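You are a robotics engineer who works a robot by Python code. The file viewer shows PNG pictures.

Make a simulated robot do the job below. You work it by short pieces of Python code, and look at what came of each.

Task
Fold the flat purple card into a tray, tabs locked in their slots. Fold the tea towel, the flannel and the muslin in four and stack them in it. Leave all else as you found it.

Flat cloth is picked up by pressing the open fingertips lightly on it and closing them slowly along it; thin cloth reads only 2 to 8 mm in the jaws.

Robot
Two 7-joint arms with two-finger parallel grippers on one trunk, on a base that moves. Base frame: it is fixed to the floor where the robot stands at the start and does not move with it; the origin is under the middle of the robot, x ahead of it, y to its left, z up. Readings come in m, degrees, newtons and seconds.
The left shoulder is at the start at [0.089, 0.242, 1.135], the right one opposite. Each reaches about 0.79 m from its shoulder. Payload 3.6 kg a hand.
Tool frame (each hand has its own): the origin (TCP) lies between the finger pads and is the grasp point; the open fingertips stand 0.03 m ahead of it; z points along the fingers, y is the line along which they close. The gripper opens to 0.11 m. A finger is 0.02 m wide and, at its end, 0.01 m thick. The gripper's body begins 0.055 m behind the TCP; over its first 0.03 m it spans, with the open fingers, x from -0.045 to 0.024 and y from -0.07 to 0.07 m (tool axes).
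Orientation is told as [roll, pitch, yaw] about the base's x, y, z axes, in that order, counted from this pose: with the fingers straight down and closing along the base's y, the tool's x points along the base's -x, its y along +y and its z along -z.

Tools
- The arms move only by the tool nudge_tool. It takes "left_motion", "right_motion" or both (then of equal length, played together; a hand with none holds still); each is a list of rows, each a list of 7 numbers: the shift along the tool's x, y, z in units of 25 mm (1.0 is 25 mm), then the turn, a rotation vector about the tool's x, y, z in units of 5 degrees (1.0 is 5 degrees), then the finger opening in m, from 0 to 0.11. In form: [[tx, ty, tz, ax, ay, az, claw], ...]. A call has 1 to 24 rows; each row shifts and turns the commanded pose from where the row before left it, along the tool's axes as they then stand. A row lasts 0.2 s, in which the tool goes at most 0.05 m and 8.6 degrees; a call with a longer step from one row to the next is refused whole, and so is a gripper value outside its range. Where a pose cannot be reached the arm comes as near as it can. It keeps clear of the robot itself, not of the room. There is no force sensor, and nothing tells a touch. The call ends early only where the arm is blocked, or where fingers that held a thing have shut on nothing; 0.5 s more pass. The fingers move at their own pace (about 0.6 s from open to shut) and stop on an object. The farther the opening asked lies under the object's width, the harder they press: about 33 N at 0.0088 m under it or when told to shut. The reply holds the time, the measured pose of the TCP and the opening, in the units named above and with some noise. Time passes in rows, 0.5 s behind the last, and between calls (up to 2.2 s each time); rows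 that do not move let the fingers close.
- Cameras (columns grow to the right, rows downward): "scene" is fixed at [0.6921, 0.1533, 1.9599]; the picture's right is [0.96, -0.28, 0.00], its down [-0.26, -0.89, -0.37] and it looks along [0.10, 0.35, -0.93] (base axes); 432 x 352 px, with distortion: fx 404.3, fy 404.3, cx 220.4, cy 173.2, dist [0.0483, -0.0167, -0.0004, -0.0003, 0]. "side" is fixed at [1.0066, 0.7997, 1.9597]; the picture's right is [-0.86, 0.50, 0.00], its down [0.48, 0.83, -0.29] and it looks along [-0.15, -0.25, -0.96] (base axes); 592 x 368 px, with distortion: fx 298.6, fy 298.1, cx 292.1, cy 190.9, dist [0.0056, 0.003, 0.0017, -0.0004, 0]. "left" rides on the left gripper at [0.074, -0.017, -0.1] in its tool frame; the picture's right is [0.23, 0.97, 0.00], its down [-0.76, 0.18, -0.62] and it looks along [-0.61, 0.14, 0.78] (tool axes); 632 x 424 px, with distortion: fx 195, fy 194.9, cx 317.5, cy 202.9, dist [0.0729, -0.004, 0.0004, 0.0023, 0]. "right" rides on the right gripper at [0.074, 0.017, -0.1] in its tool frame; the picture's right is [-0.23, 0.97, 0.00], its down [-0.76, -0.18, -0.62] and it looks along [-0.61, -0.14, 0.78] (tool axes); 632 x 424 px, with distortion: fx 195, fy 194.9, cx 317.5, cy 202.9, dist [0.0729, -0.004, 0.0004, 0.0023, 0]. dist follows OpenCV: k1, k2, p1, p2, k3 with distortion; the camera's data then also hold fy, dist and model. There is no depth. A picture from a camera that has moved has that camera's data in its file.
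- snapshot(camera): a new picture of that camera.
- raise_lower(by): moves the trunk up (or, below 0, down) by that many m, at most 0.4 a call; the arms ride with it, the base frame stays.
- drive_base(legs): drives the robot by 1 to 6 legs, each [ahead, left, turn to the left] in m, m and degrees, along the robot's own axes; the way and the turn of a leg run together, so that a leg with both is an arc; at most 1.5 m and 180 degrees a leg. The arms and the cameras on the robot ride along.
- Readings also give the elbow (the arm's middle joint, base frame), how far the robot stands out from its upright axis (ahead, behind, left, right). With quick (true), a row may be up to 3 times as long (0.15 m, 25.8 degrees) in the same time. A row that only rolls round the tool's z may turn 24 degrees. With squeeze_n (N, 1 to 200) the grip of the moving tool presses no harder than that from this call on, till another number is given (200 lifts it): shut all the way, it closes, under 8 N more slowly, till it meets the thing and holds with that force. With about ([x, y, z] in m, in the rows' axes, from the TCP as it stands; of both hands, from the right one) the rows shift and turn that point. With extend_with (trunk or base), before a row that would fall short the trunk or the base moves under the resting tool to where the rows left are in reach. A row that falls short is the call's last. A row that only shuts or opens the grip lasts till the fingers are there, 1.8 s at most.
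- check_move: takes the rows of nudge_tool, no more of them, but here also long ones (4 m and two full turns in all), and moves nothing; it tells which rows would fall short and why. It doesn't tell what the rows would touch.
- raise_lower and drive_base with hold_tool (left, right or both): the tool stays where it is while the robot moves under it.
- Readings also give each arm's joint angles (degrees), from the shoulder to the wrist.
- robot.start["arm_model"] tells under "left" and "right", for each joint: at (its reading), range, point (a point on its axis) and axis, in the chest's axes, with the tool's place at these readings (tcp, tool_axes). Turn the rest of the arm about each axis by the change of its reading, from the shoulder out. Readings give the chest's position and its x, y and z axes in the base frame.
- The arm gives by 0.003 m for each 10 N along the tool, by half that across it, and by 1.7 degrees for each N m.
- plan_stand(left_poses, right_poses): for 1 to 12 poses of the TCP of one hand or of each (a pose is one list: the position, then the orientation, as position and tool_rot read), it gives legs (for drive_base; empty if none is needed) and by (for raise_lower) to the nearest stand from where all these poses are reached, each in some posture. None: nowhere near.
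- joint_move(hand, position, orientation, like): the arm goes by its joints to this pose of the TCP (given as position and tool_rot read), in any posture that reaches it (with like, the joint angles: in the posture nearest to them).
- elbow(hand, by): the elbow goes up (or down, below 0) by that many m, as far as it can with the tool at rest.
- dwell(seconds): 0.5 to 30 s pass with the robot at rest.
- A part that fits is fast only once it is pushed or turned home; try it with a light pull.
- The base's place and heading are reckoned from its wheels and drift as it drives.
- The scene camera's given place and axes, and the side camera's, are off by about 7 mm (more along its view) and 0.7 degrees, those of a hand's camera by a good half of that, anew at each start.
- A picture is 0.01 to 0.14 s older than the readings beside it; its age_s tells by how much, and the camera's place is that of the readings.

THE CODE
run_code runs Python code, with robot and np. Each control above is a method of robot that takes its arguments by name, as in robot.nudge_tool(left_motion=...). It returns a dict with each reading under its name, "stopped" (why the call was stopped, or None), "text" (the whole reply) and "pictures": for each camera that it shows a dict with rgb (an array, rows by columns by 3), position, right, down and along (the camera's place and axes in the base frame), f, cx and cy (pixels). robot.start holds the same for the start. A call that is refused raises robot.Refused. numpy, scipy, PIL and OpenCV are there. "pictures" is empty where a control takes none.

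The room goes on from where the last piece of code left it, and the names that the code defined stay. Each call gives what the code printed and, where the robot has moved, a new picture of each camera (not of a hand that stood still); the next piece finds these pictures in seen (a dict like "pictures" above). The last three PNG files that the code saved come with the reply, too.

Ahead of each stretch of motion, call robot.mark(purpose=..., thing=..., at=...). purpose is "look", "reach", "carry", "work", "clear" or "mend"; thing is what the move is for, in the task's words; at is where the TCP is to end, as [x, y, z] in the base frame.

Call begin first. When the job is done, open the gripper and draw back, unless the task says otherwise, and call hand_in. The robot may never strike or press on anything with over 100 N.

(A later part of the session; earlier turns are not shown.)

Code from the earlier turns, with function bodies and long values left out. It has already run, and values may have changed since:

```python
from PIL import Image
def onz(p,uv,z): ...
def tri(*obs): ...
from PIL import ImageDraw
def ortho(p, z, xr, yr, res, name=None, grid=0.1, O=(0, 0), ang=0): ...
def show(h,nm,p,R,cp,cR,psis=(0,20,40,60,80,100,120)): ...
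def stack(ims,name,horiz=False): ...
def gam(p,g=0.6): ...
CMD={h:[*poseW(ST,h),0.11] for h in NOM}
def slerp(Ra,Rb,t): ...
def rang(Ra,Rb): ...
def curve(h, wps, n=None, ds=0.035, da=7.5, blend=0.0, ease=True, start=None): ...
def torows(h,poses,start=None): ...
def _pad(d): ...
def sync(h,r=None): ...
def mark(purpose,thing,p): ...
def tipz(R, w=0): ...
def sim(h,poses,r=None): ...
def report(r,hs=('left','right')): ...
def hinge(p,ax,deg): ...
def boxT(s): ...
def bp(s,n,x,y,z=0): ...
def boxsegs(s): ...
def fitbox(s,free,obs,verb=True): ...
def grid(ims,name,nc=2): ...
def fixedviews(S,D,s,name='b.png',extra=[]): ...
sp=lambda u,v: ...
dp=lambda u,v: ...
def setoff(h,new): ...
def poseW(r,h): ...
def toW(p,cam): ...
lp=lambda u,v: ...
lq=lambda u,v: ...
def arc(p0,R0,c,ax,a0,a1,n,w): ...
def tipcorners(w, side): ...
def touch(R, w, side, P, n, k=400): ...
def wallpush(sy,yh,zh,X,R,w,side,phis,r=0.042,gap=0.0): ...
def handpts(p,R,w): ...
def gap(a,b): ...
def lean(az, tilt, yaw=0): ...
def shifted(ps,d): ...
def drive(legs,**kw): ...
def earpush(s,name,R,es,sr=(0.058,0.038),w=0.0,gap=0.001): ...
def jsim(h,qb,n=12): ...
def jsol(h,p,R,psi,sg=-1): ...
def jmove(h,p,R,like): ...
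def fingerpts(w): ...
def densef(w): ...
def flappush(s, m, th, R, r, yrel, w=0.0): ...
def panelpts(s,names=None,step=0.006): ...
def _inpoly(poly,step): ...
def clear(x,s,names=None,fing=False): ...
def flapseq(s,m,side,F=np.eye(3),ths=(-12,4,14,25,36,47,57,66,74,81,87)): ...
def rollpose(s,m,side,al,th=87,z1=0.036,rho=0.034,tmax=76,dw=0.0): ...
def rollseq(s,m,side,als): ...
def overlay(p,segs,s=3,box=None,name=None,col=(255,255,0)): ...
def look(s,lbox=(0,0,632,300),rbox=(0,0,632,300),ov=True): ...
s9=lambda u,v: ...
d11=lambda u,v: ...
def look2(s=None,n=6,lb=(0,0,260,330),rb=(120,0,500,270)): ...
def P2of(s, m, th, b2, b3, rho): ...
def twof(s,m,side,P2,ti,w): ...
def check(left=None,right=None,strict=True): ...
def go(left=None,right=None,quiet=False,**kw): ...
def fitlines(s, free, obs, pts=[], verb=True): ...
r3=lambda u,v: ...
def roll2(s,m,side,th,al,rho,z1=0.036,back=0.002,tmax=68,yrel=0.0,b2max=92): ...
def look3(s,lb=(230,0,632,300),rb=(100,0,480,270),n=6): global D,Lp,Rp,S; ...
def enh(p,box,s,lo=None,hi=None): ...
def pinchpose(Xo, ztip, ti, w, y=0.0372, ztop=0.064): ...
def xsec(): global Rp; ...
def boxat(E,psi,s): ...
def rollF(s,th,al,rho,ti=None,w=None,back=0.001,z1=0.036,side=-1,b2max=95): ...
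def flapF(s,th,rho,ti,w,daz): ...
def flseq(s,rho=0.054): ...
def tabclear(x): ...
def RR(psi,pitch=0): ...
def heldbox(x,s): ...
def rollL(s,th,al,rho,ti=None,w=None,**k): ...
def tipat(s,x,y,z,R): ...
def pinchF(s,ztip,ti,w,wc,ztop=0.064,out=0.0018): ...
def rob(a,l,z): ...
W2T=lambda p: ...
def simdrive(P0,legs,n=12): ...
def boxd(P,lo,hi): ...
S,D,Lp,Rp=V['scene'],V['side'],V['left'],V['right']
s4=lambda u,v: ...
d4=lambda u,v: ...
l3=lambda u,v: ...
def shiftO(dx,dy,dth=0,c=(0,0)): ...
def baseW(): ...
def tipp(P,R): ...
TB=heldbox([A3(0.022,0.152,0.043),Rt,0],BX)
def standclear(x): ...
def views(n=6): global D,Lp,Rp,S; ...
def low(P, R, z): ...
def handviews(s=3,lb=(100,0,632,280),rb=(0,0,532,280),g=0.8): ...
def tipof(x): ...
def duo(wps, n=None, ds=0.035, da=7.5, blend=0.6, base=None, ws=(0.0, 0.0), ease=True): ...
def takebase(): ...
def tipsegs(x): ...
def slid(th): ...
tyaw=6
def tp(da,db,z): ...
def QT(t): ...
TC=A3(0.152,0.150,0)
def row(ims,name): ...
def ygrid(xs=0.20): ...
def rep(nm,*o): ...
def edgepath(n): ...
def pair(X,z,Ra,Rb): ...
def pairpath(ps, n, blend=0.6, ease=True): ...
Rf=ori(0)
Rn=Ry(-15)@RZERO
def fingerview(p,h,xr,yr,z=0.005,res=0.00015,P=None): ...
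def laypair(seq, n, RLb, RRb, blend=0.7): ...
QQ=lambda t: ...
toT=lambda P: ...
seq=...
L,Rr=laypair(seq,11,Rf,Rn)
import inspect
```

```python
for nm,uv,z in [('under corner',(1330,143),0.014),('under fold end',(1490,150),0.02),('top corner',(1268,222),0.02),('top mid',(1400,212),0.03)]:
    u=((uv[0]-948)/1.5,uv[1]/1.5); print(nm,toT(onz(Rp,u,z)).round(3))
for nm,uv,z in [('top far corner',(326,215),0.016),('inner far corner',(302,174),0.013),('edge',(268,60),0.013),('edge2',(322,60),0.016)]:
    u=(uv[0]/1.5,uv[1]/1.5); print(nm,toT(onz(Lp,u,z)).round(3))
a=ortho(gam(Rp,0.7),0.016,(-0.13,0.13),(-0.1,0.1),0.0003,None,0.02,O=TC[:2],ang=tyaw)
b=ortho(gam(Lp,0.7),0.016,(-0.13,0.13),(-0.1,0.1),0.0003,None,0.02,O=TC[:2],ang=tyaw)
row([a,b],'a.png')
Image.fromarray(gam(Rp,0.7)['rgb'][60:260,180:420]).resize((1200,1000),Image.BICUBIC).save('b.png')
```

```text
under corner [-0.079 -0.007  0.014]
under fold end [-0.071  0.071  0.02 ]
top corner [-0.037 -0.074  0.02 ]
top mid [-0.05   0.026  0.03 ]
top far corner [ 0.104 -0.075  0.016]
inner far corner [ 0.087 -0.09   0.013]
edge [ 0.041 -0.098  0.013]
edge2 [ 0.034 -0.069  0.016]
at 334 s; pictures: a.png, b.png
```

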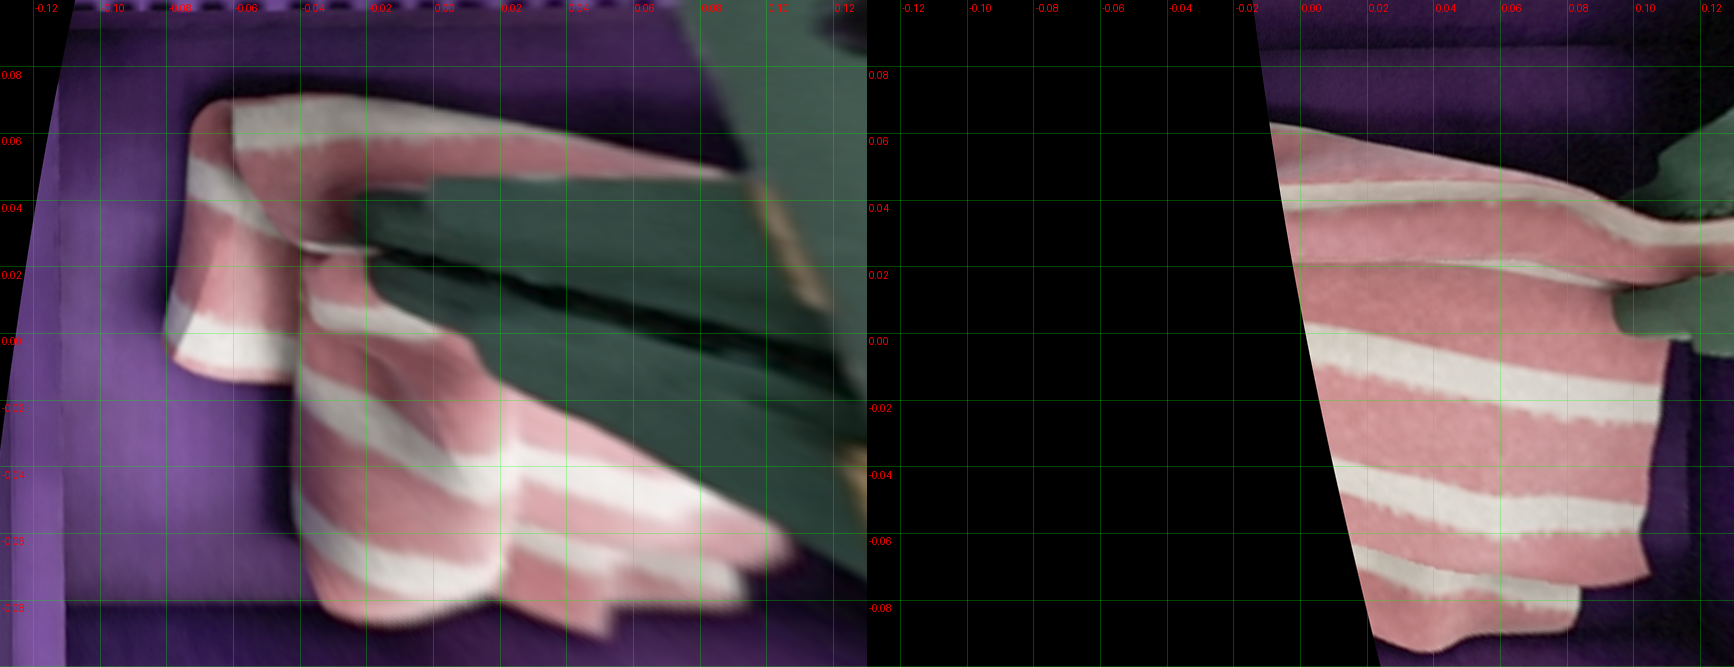

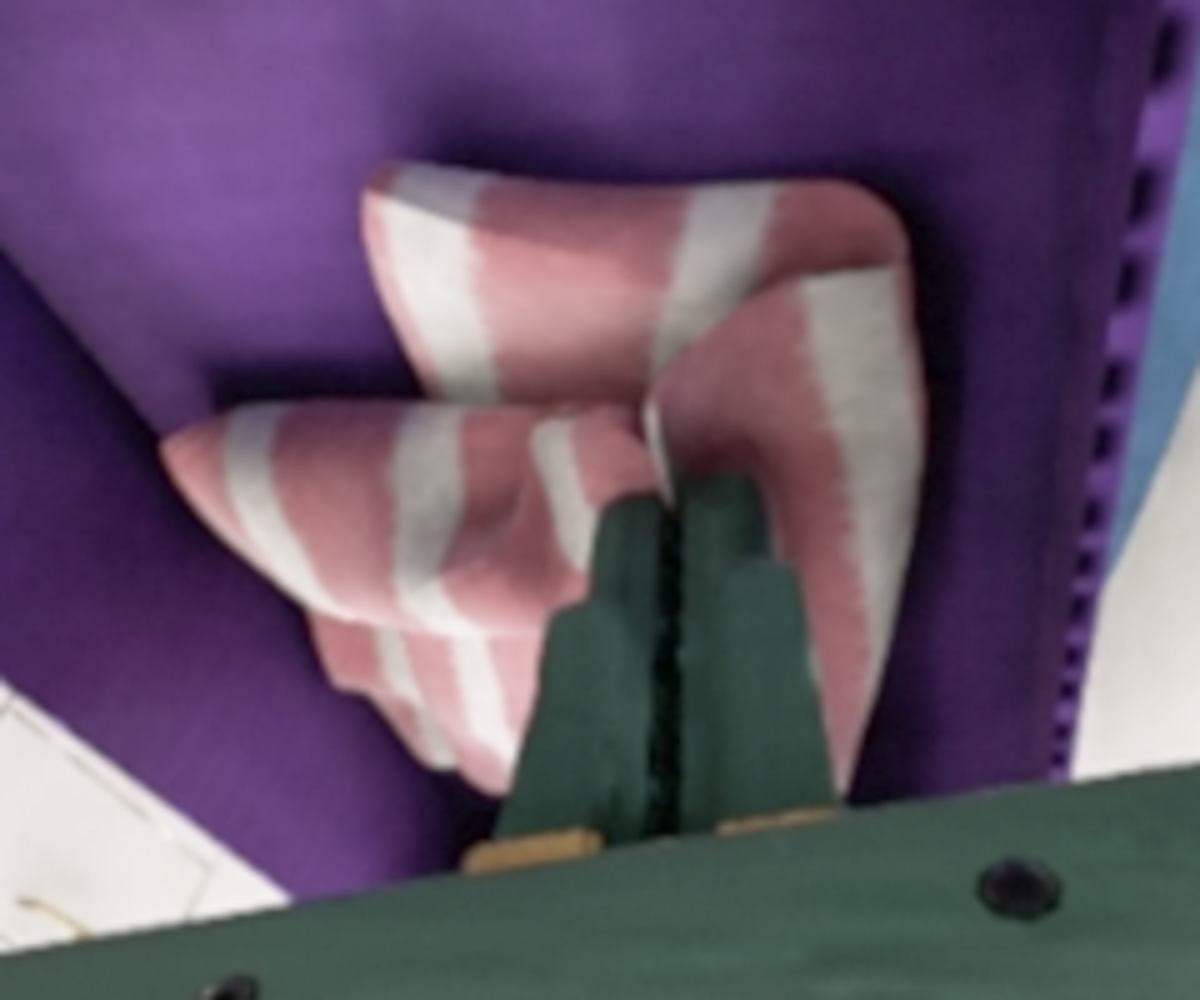

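```python
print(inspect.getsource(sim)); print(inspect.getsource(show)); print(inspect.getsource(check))
seq=[(tp(0.089,-0.015,0.085),tp(-0.042,-0.002,0.105),QQ(-16)),(tp(0.087,-0.06,0.118),tp(-0.044,-0.06,0.145),QQ(-16))]
L,Rr=laypair(seq,9,Rf,Rn)
print([round(float(gap(a,b)),3) for a,b in zip(L,Rr)])
print([clear(a,TB,fing=True)[0] for a in L],[clear(a,TB,fing=True)[0] for a in Rr])
check(L,Rr)
```

```text
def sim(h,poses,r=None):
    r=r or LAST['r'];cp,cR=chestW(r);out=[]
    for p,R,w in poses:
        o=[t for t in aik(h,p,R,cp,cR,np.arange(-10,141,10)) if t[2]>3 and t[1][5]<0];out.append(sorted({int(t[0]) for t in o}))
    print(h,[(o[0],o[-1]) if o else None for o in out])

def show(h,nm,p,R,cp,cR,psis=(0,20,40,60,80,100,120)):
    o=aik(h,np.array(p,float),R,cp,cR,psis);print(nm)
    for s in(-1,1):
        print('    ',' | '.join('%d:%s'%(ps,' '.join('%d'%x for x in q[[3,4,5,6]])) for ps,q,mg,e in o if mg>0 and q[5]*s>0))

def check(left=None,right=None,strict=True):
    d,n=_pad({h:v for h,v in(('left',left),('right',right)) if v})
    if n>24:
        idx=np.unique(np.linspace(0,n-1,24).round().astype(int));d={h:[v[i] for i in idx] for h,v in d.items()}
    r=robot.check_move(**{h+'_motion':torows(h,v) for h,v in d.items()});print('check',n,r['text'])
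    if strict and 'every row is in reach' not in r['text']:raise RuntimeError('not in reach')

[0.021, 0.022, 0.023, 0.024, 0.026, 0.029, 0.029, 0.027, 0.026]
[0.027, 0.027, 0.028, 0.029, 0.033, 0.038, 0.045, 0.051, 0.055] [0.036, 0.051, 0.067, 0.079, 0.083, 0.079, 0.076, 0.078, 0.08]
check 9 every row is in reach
at 334 s; pictures: scene, side
```

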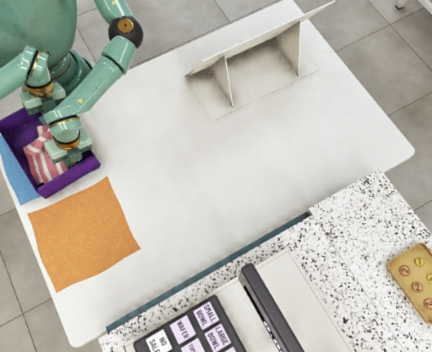

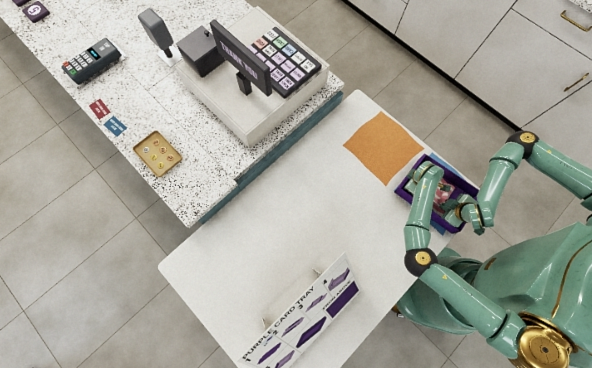

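```python
mark('mend','tea towel',L[-1][0])
go(L,Rr)
views(6)
def look3(z=0.02,xr=(-0.02,0.34),yr=(0.0,0.30)):
    row([ortho(gam(S,0.8),z,xr,yr,0.0005,None,0.05),ortho(gam(D,0.8),z,xr,yr,0.0005,None,0.05)],'a.png')
    row([Image.fromarray(gam(Lp,0.8)['rgb']).resize((948,636),Image.BICUBIC),Image.fromarray(gam(Rp,0.8)['rgb']).resize((948,636),Image.BICUBIC)],'b.png')
look3()
```

```text
l p [0.2464 0.1063 0.1479] err mm [ 2.4 -1.3  1.1] rot [-0.1 -0.  -0.2] w 0.0120 q [ 93 -12 -81  53 113 -94  96]
 r p [0.1078 0.0939 0.1727] err mm [ 1.8  1.  -0.2] rot [ 0.  -0.1  0.1] w 0.0021 q [  98   36  -90  134  124 -135  139]
at 338 s; pictures: scene, right, left, side, a.png, b.png
```

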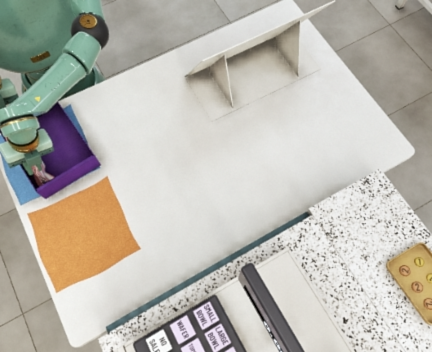

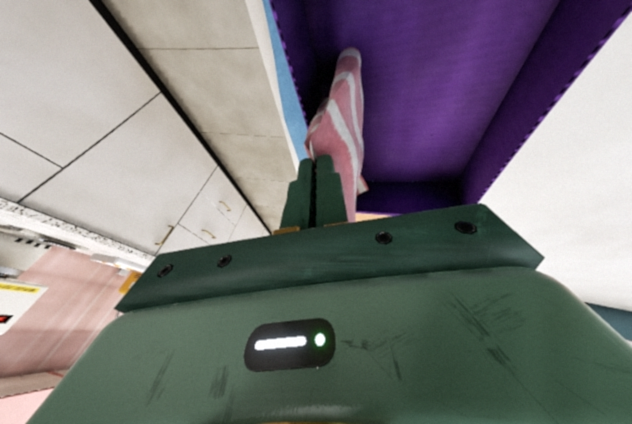

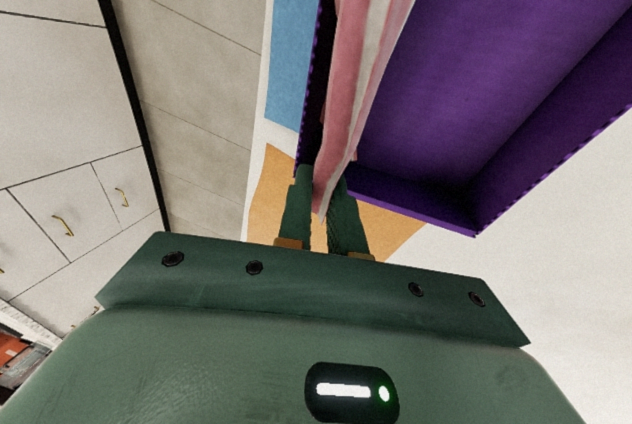

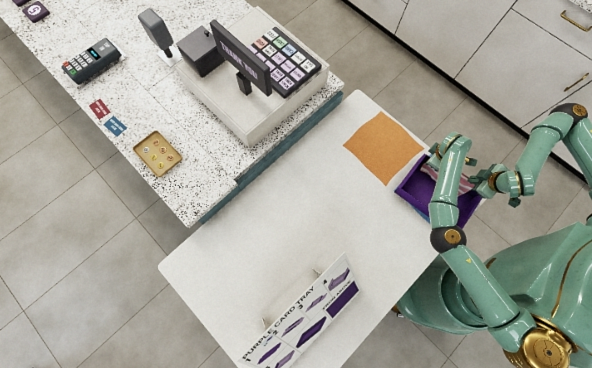

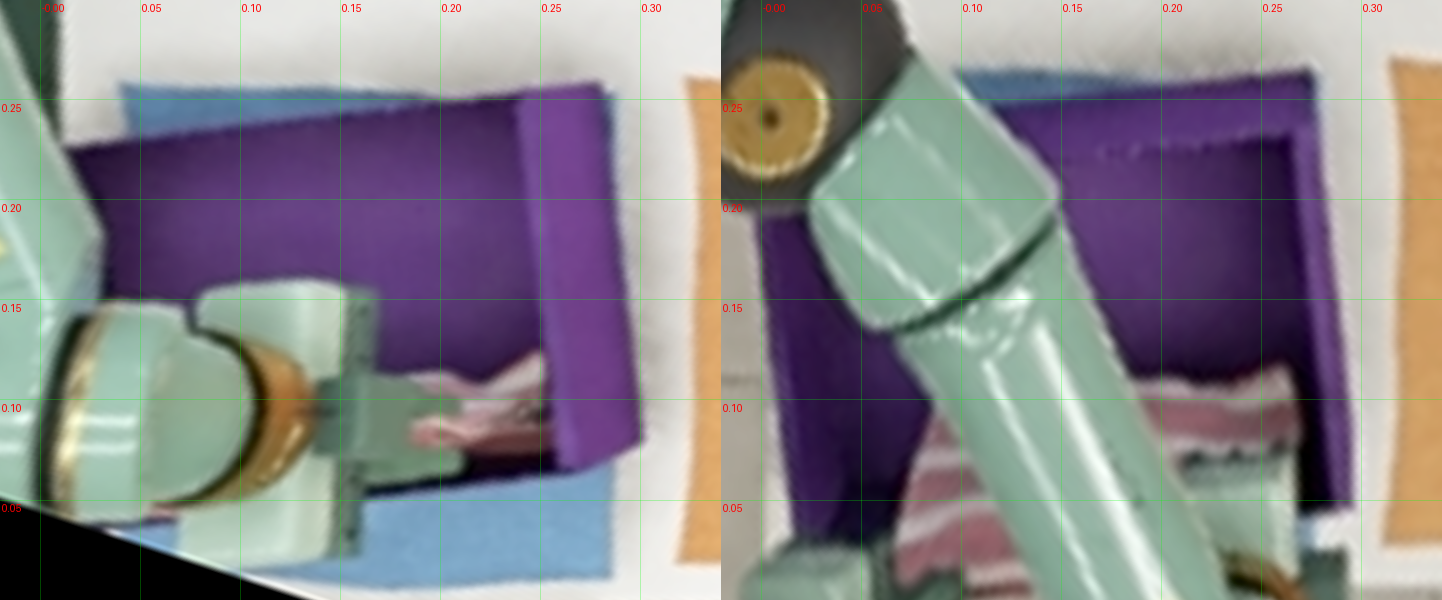

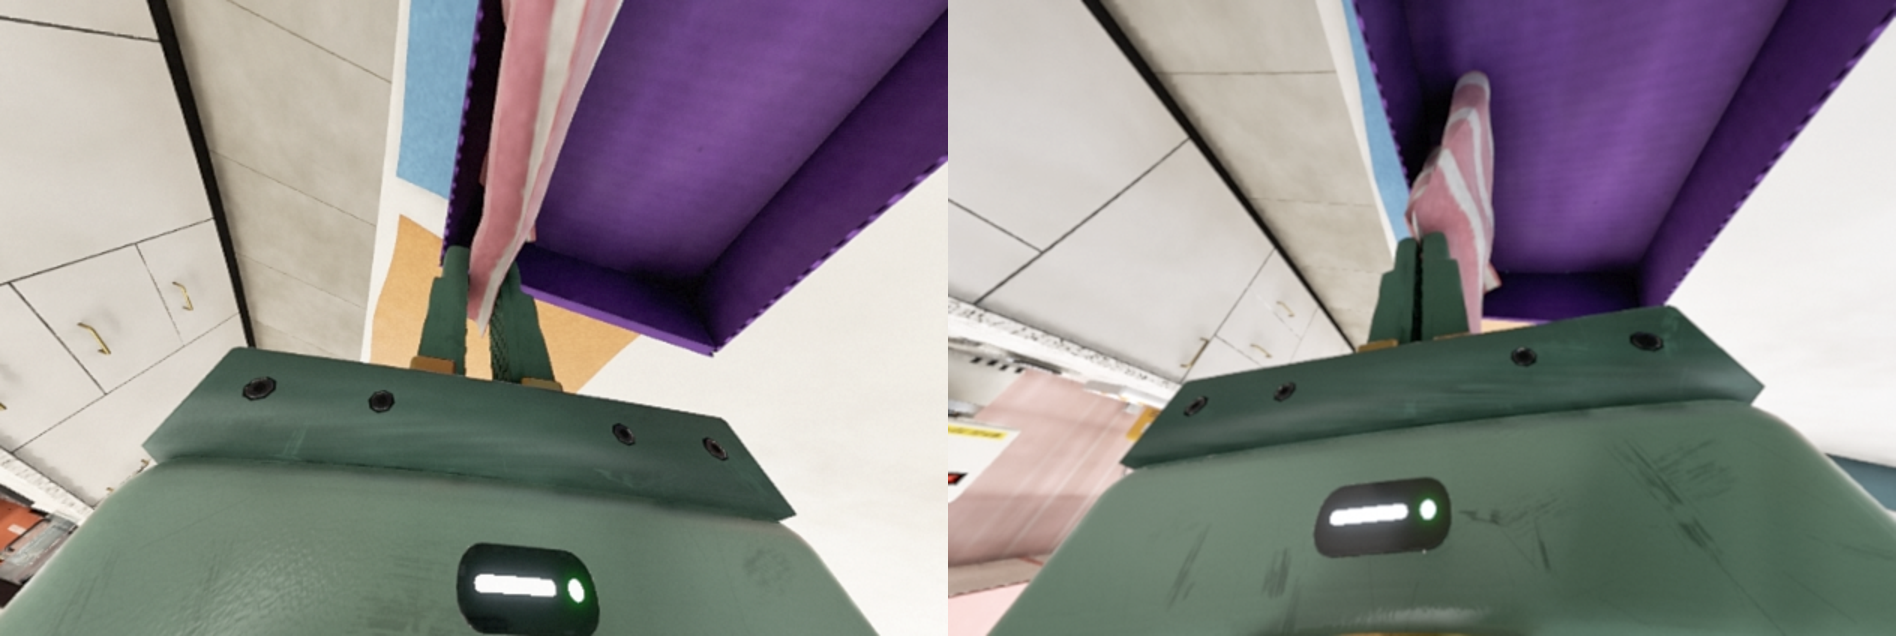

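```python
def zoom(p,box,k,g=0.7):
    a=gam(p,g)['rgb'][box[1]:box[3],box[0]:box[2]]
    I=Image.fromarray(a).resize((a.shape[1]*k,a.shape[0]*k),Image.BICUBIC);d=ImageDraw.Draw(I,'RGBA')
    st=10 if k>=6 else 20
    for u in range((box[0]//st+1)*st,box[2],st): d.line([((u-box[0]+.5)*k,0),((u-box[0]+.5)*k,8)],fill=(0,255,0));d.text(((u-box[0])*k,9),str(u),fill=(255,255,0))
    for v in range((box[1]//st+1)*st,box[3],st): d.line([(0,(v-box[1]+.5)*k),(8,(v-box[1]+.5)*k)],fill=(0,255,0));d.text((9,(v-box[1])*k),str(v),fill=(255,255,0))
    return I
row([zoom(Rp,(280,20,400,230),5,0.55),zoom(Lp,(280,0,420,210),5,0.55)],'a.png')
row([zoom(S,(10,140,80,205),11),zoom(D,(410,145,500,215),11)],'b.png')
for z in(0.008,0.02,0.03): print(z,toT(onz(Rp,(348,48),z)),toT(onz(Rp,(367,189),z)))
```

```text
0.008 [-0.066 -0.054  0.008] [ 0.152 -0.037  0.008]
0.02 [-0.07  -0.052  0.02 ] [ 0.137 -0.036  0.02 ]
0.03 [-0.073 -0.05   0.03 ] [ 0.124 -0.035  0.03 ]
at 338 s; pictures: a.png, b.png
```

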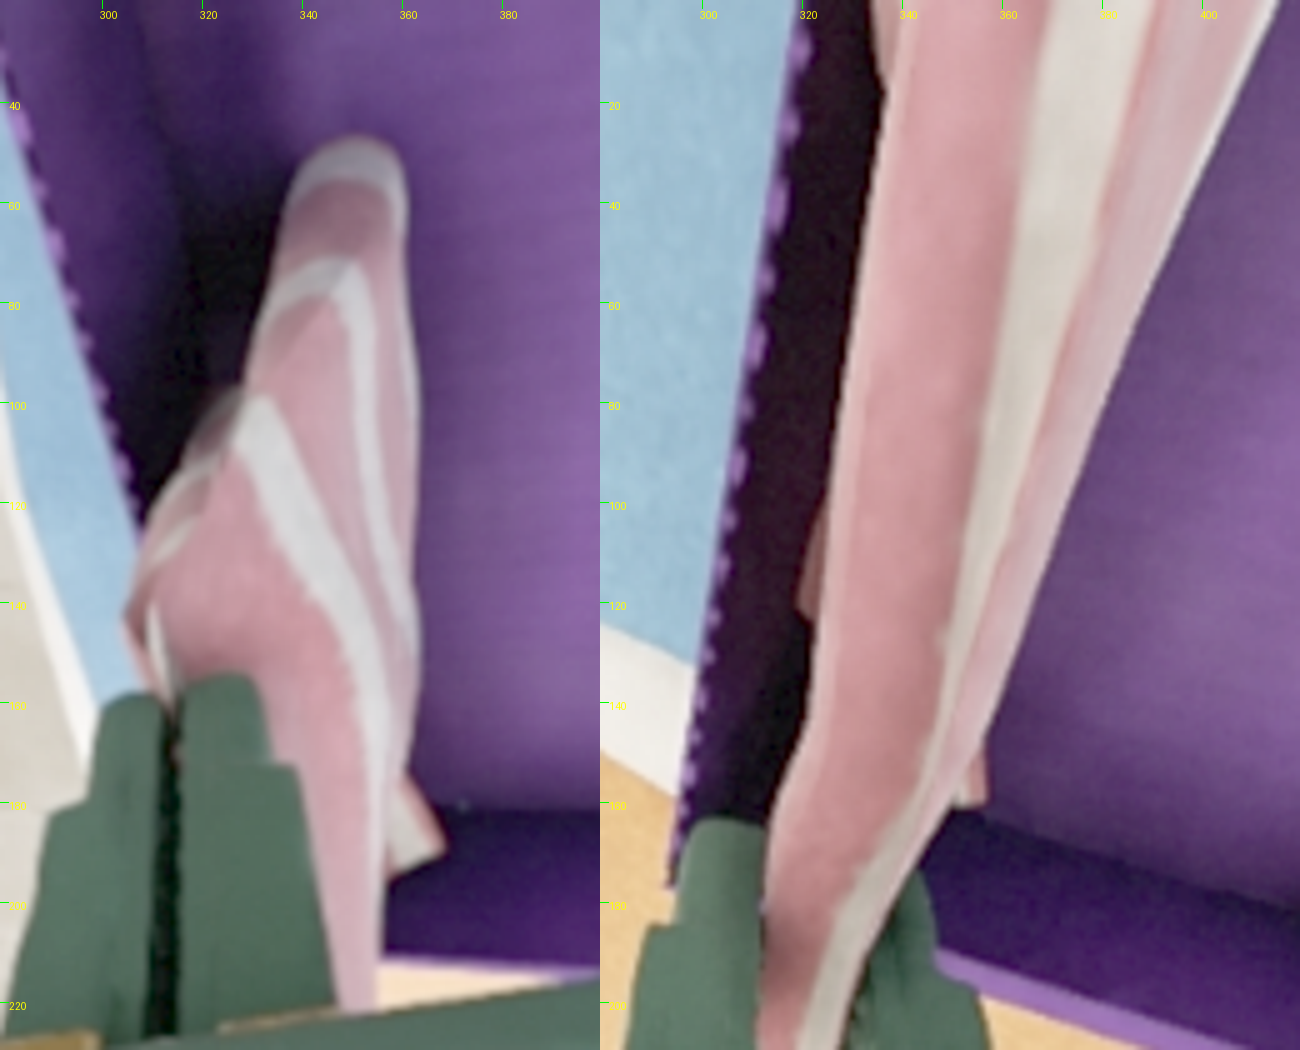

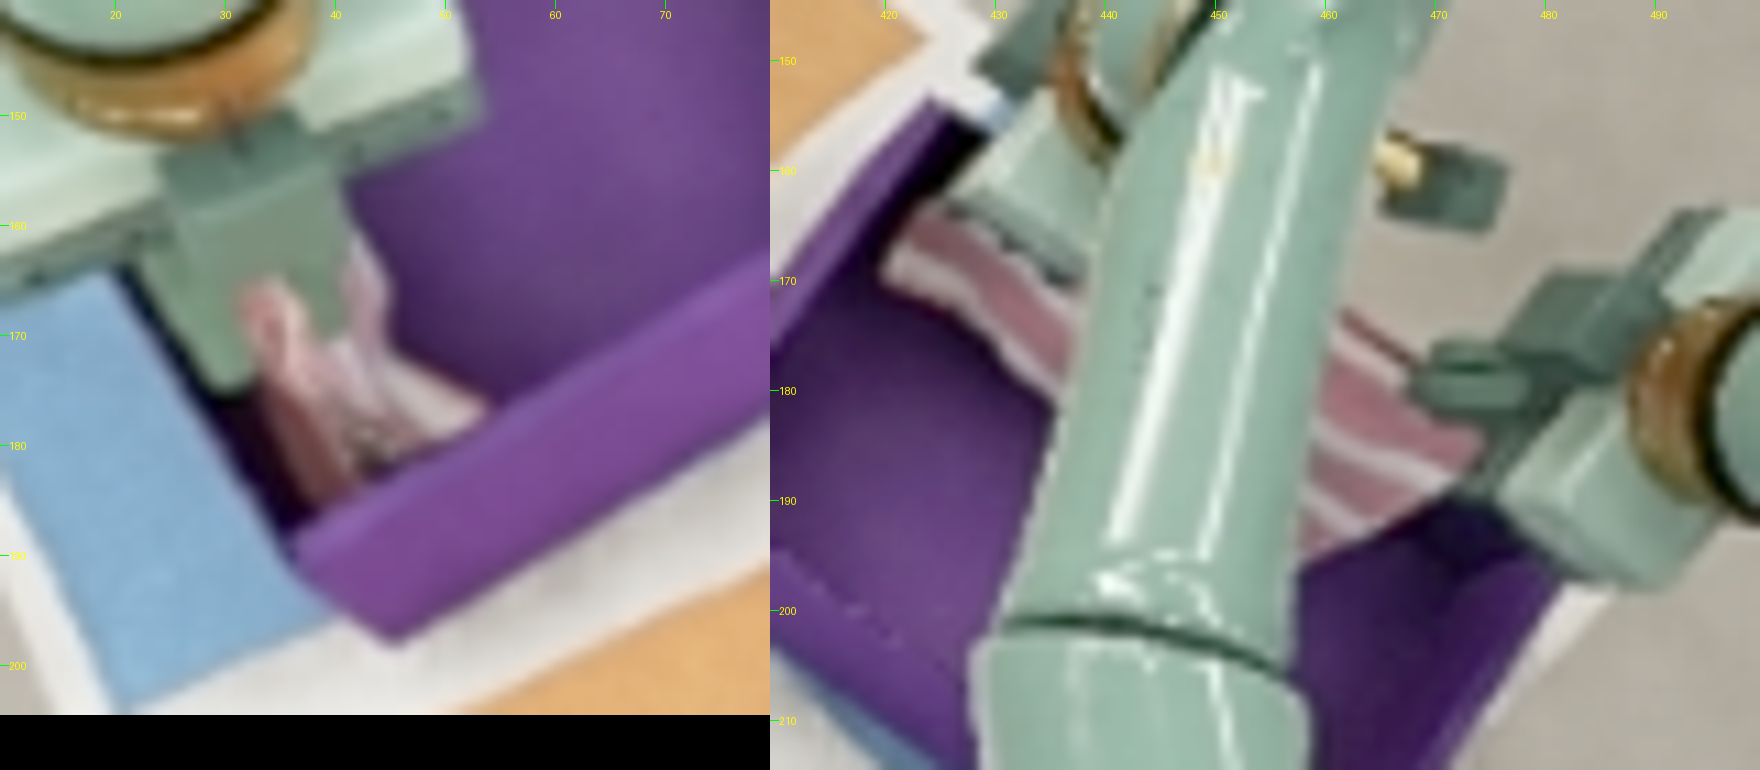

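```python
X,e=tri((Rp,(368,189.5)),(Lp,(356.5,160)),(D,(419.5,170)));print(toT(X),np.round(e,4))
X,e=tri((Rp,(368,189.5)),(Lp,(356.5,160)));print(toT(X),np.round(e,4))
for z in(0.02,0.03,0.04):print(z,toT(onz(Lp,(319,121),z)),toT(onz(Rp,(324,98),z)),toT(onz(S,(40,186),z)),toT(onz(S,(53,177),z)))
```

```text
[ 0.105 -0.033  0.04 ] [0.0048 0.0065 0.0032]
[ 0.094 -0.034  0.055] [0.0031 0.0031]
0.02 [ 0.079 -0.09   0.02 ] [-0.028 -0.083  0.02 ] [ 0.098 -0.081  0.02 ] [ 0.094 -0.038  0.02 ]
0.03 [ 0.076 -0.088  0.03 ] [-0.033 -0.08   0.03 ] [ 0.104 -0.08   0.03 ] [ 0.1   -0.037  0.03 ]
0.04 [ 0.073 -0.086  0.04 ] [-0.038 -0.076  0.04 ] [ 0.109 -0.078  0.04 ] [ 0.105 -0.035  0.04 ]
at 338 s; pictures: none, as the robot has not moved
```

```python
seq=[(tp(0.081,-0.083,0.115),tp(-0.049,-0.08,0.145),QQ(-16)),(tp(0.078,-0.08,0.094),tp(-0.049,-0.078,0.134),QQ(-16))]
L,Rr=laypair(seq,6,Rf,Rn)
print([round(float(gap(a,b)),3) for a,b in zip(L,Rr)],np.linalg.norm(seq[-1][0]-seq[-1][1]))
print([clear(a,TB,fing=True)[0] for a in L],[clear(a,TB,fing=True)[0] for a in Rr])
check(L,Rr)
mark('mend','tea towel',L[-1][0])
go(L,Rr)
views(6)
row([zoom(Rp,(280,0,400,210),5,0.55),zoom(Lp,(280,0,420,210),5,0.55)],'a.png')
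row([zoom(S,(0,140,70,205),11),zoom(D,(410,145,500,215),11)],'b.png')
```

```text
[0.027, 0.028, 0.028, 0.025, 0.021, 0.02] 0.1331653107982706
[0.055, 0.051, 0.047, 0.04, 0.032, 0.028] [0.079, 0.077, 0.075, 0.071, 0.067, 0.065]
check 6 every row is in reach
 l p [0.2389 0.0846 0.1238] err mm [ 1.9 -2.2  1. ] rot [-0.1  0.1 -0.1] w 0.0120 q [ 91 -16 -82  48 110 -92  94]
 r p [0.1042 0.0752 0.1617] err mm [ 1.3  0.8 -0.2] rot [-0.  -0.1 -0. ] w 0.0021 q [  95   40  -89  136  121 -136  138]
at 340 s; pictures: scene, right, left, side, a.png, b.png
```

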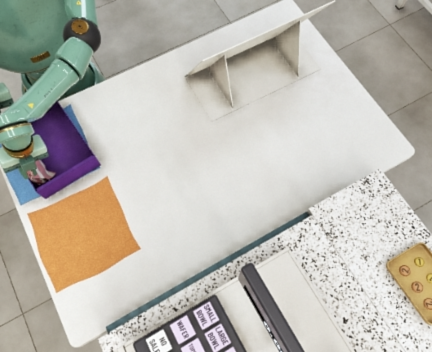

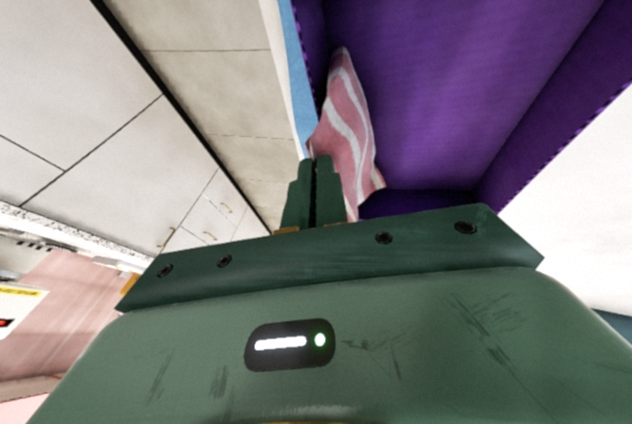

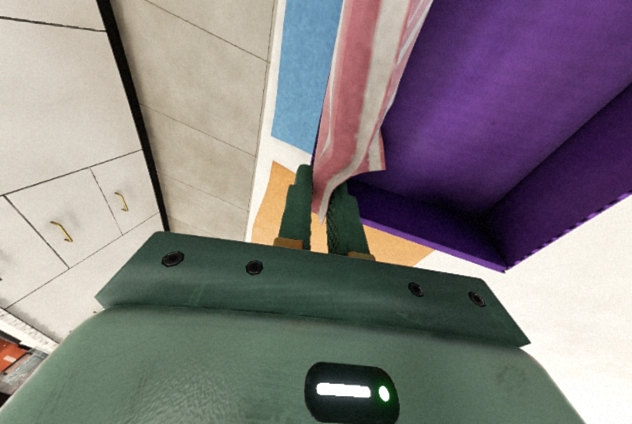

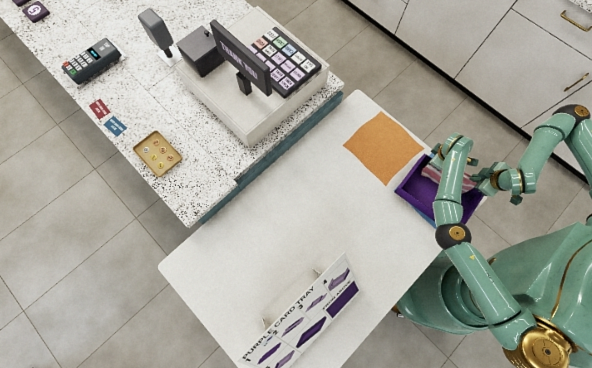

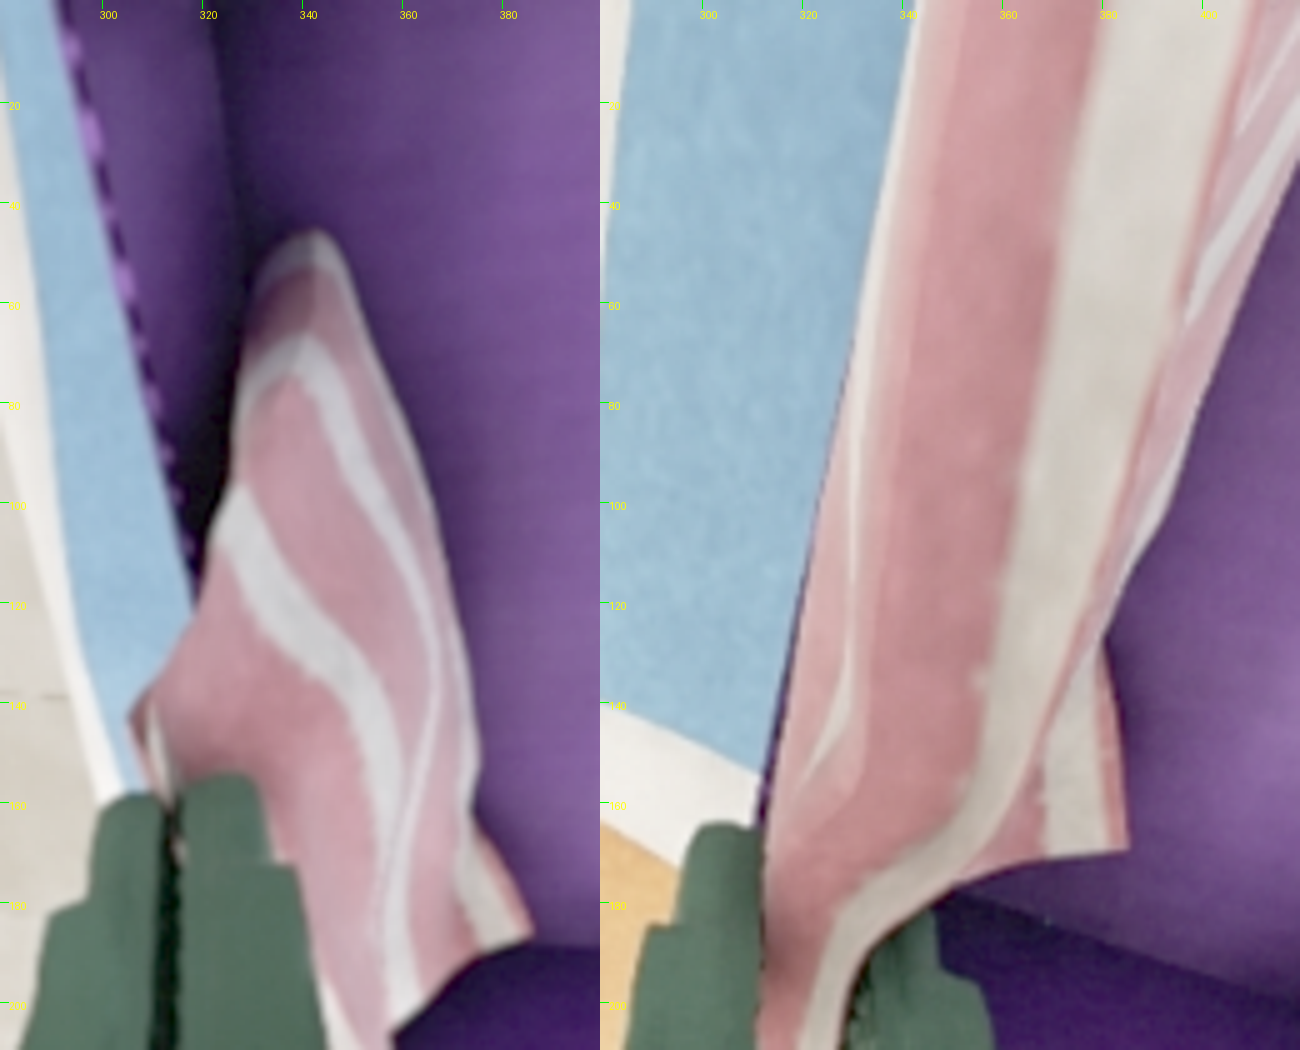

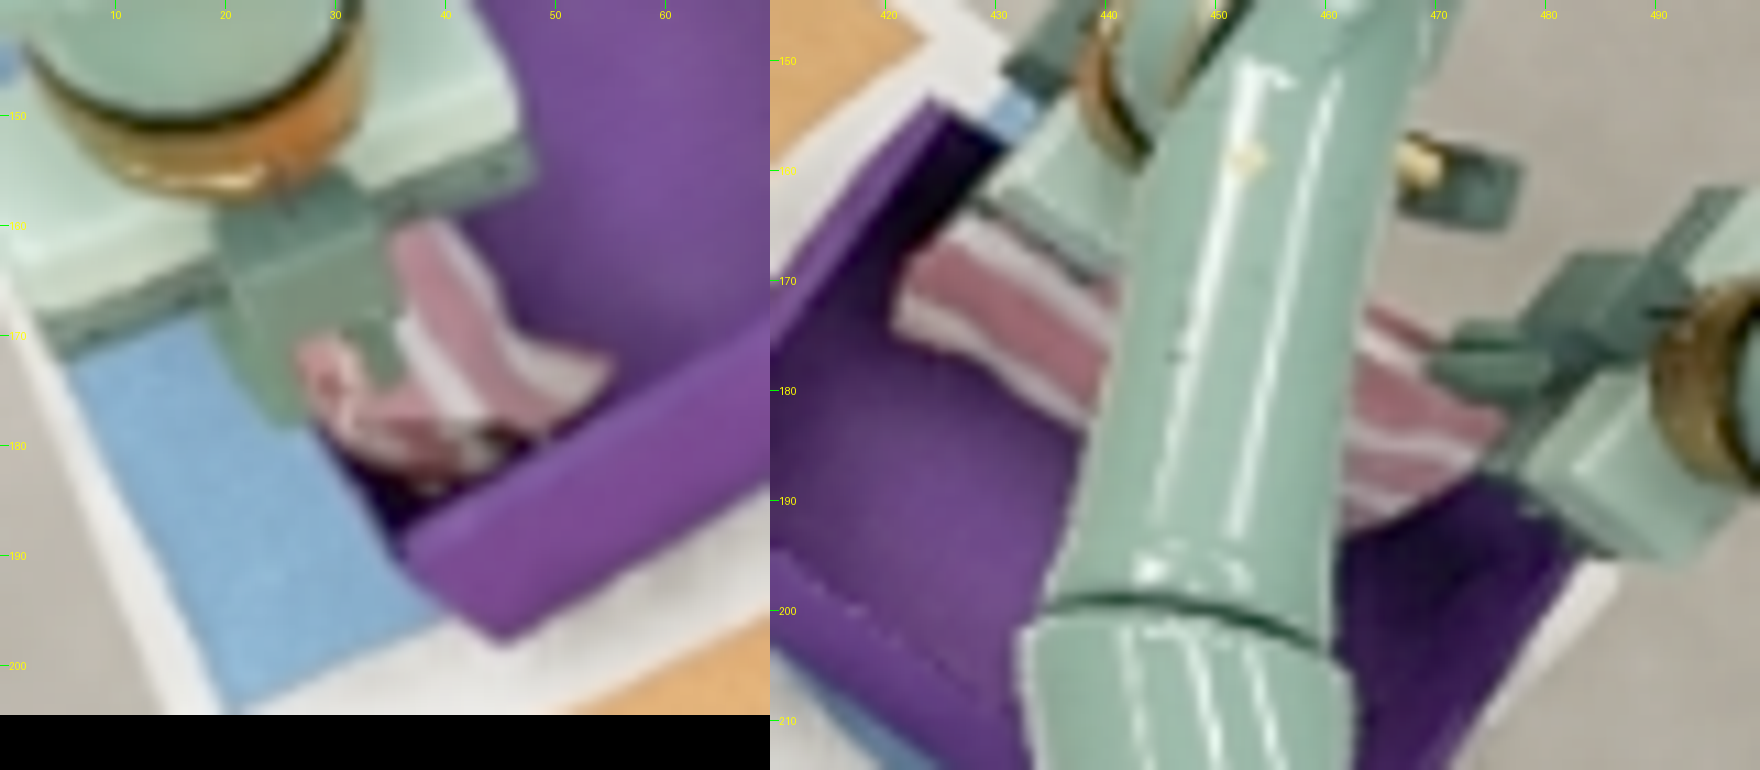

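```python
X,e=tri((Rp,(386,186.5)),(Lp,(385.5,169)),(D,(420,174)),(S,(55.5,172)));print(toT(X),np.round(e,4))
X,e=tri((Rp,(386,186.5)),(Lp,(385.5,169)));print(toT(X),np.round(e,4))
for z in(0.008,0.02,0.03): print(z,toT(onz(Rp,(343,46),z)),toT(onz(Rp,(366,100),z)),toT(onz(Rp,(375,150),z)),toT(onz(Lp,(380,128),z)),toT(onz(Lp,(385.5,169),z)))
```

```text
[ 0.091 -0.025  0.03 ] [0.0046 0.0075 0.0047 0.0018]
[ 0.078 -0.028  0.045] [0.0033 0.0033]
0.008 [-0.077 -0.074  0.008] [-0.026 -0.054  0.008] [ 0.045 -0.042  0.008] [ 0.054 -0.047  0.008] [ 0.092 -0.024  0.008]
0.02 [-0.081 -0.072  0.02 ] [-0.032 -0.053  0.02 ] [ 0.035 -0.042  0.02 ] [ 0.052 -0.048  0.02 ] [ 0.087 -0.026  0.02 ]
0.03 [-0.084 -0.07   0.03 ] [-0.038 -0.052  0.03 ] [ 0.026 -0.041  0.03 ] [ 0.049 -0.049  0.03 ] [ 0.083 -0.028  0.03 ]
at 340 s; pictures: none, as the robot has not moved
```

```python
seq=[(tp(0.080,-0.05,0.088),tp(-0.050,-0.05,0.120),QQ(-16)),(tp(0.081,-0.012,0.078),tp(-0.050,-0.010,0.094),QQ(-16)),(tp(0.082,0.022,0.047),tp(-0.050,0.028,0.062),QQ(-18)),(tp(0.082,0.038,0.033),tp(-0.050,0.054,0.045),QQ(-20))]
L,Rr=laypair(seq,14,Rf,Rn)
print([round(float(gap(a,b)),3) for a,b in zip(L,Rr)],np.linalg.norm(seq[-1][0]-seq[-1][1]))
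cl=[clear([a[0],a[1],0.012],TB,fing=True) for a in L];cr=[clear(a,TB,fing=True) for a in Rr]
print([c[0] for c in cl],cl[-1],[c[0] for c in cr],cr[-1])
check(L,Rr)
```

```text
[0.021, 0.023, 0.026, 0.027, 0.026, 0.025, 0.026, 0.027, 0.027, 0.028, 0.027, 0.025, 0.023, 0.022] 0.13350655414622908
[0.028, 0.031, 0.036, 0.039, 0.038, 0.037, 0.036, 0.036, 0.035, 0.035, 0.035, 0.029, 0.021, 0.017] (0.017, 'sh+1', 'wL') [0.063, 0.061, 0.061, 0.062, 0.066, 0.071, 0.07, 0.068, 0.065, 0.055, 0.043, 0.031, 0.018, 0.012] (0.012, 'sh+1', 'wL')
check 14 every row is in reach
at 340 s; pictures: scene, side
```

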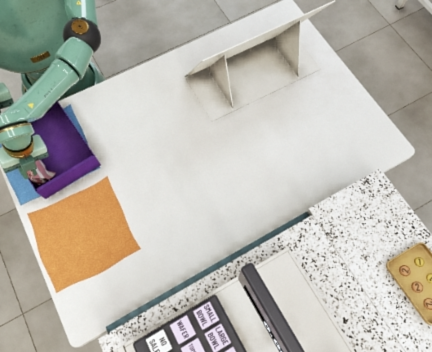

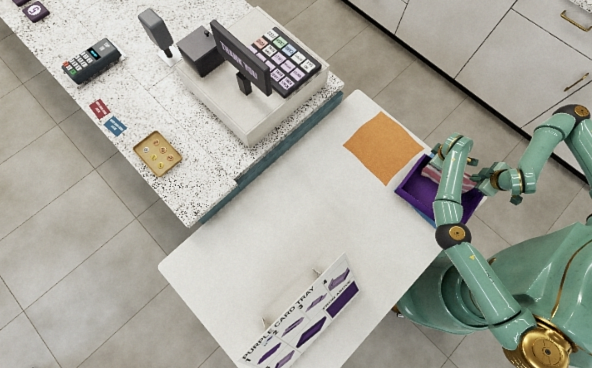

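```python
mark('carry','tea towel',L[-1][0])
go(L,Rr)
views(6)
def trayviews(z=0.016):
    row([ortho(gam(Rp,0.7),z,(-0.13,0.13),(-0.1,0.1),0.0003,None,0.02,O=TC[:2],ang=tyaw),ortho(gam(Lp,0.7),z,(-0.13,0.13),(-0.1,0.1),0.0003,None,0.02,O=TC[:2],ang=tyaw)],'c.png')
look3();trayviews()
```

```text
l p [0.231  0.2054 0.0622] err mm [ 2.5 -1.1  1. ] rot [0.1 0.1 0.2] w 0.0120 q [ 82  10 -83  78 102 -84  94]
 r p [0.089  0.2081 0.0722] err mm [ 1.1  0.6 -0. ] rot [0.2 0.1 0.2] w 0.0021 q [  89   10 -102  116  112 -132  149]
at 343 s; pictures: scene, right, left, side, a.png, b.png, c.png
```

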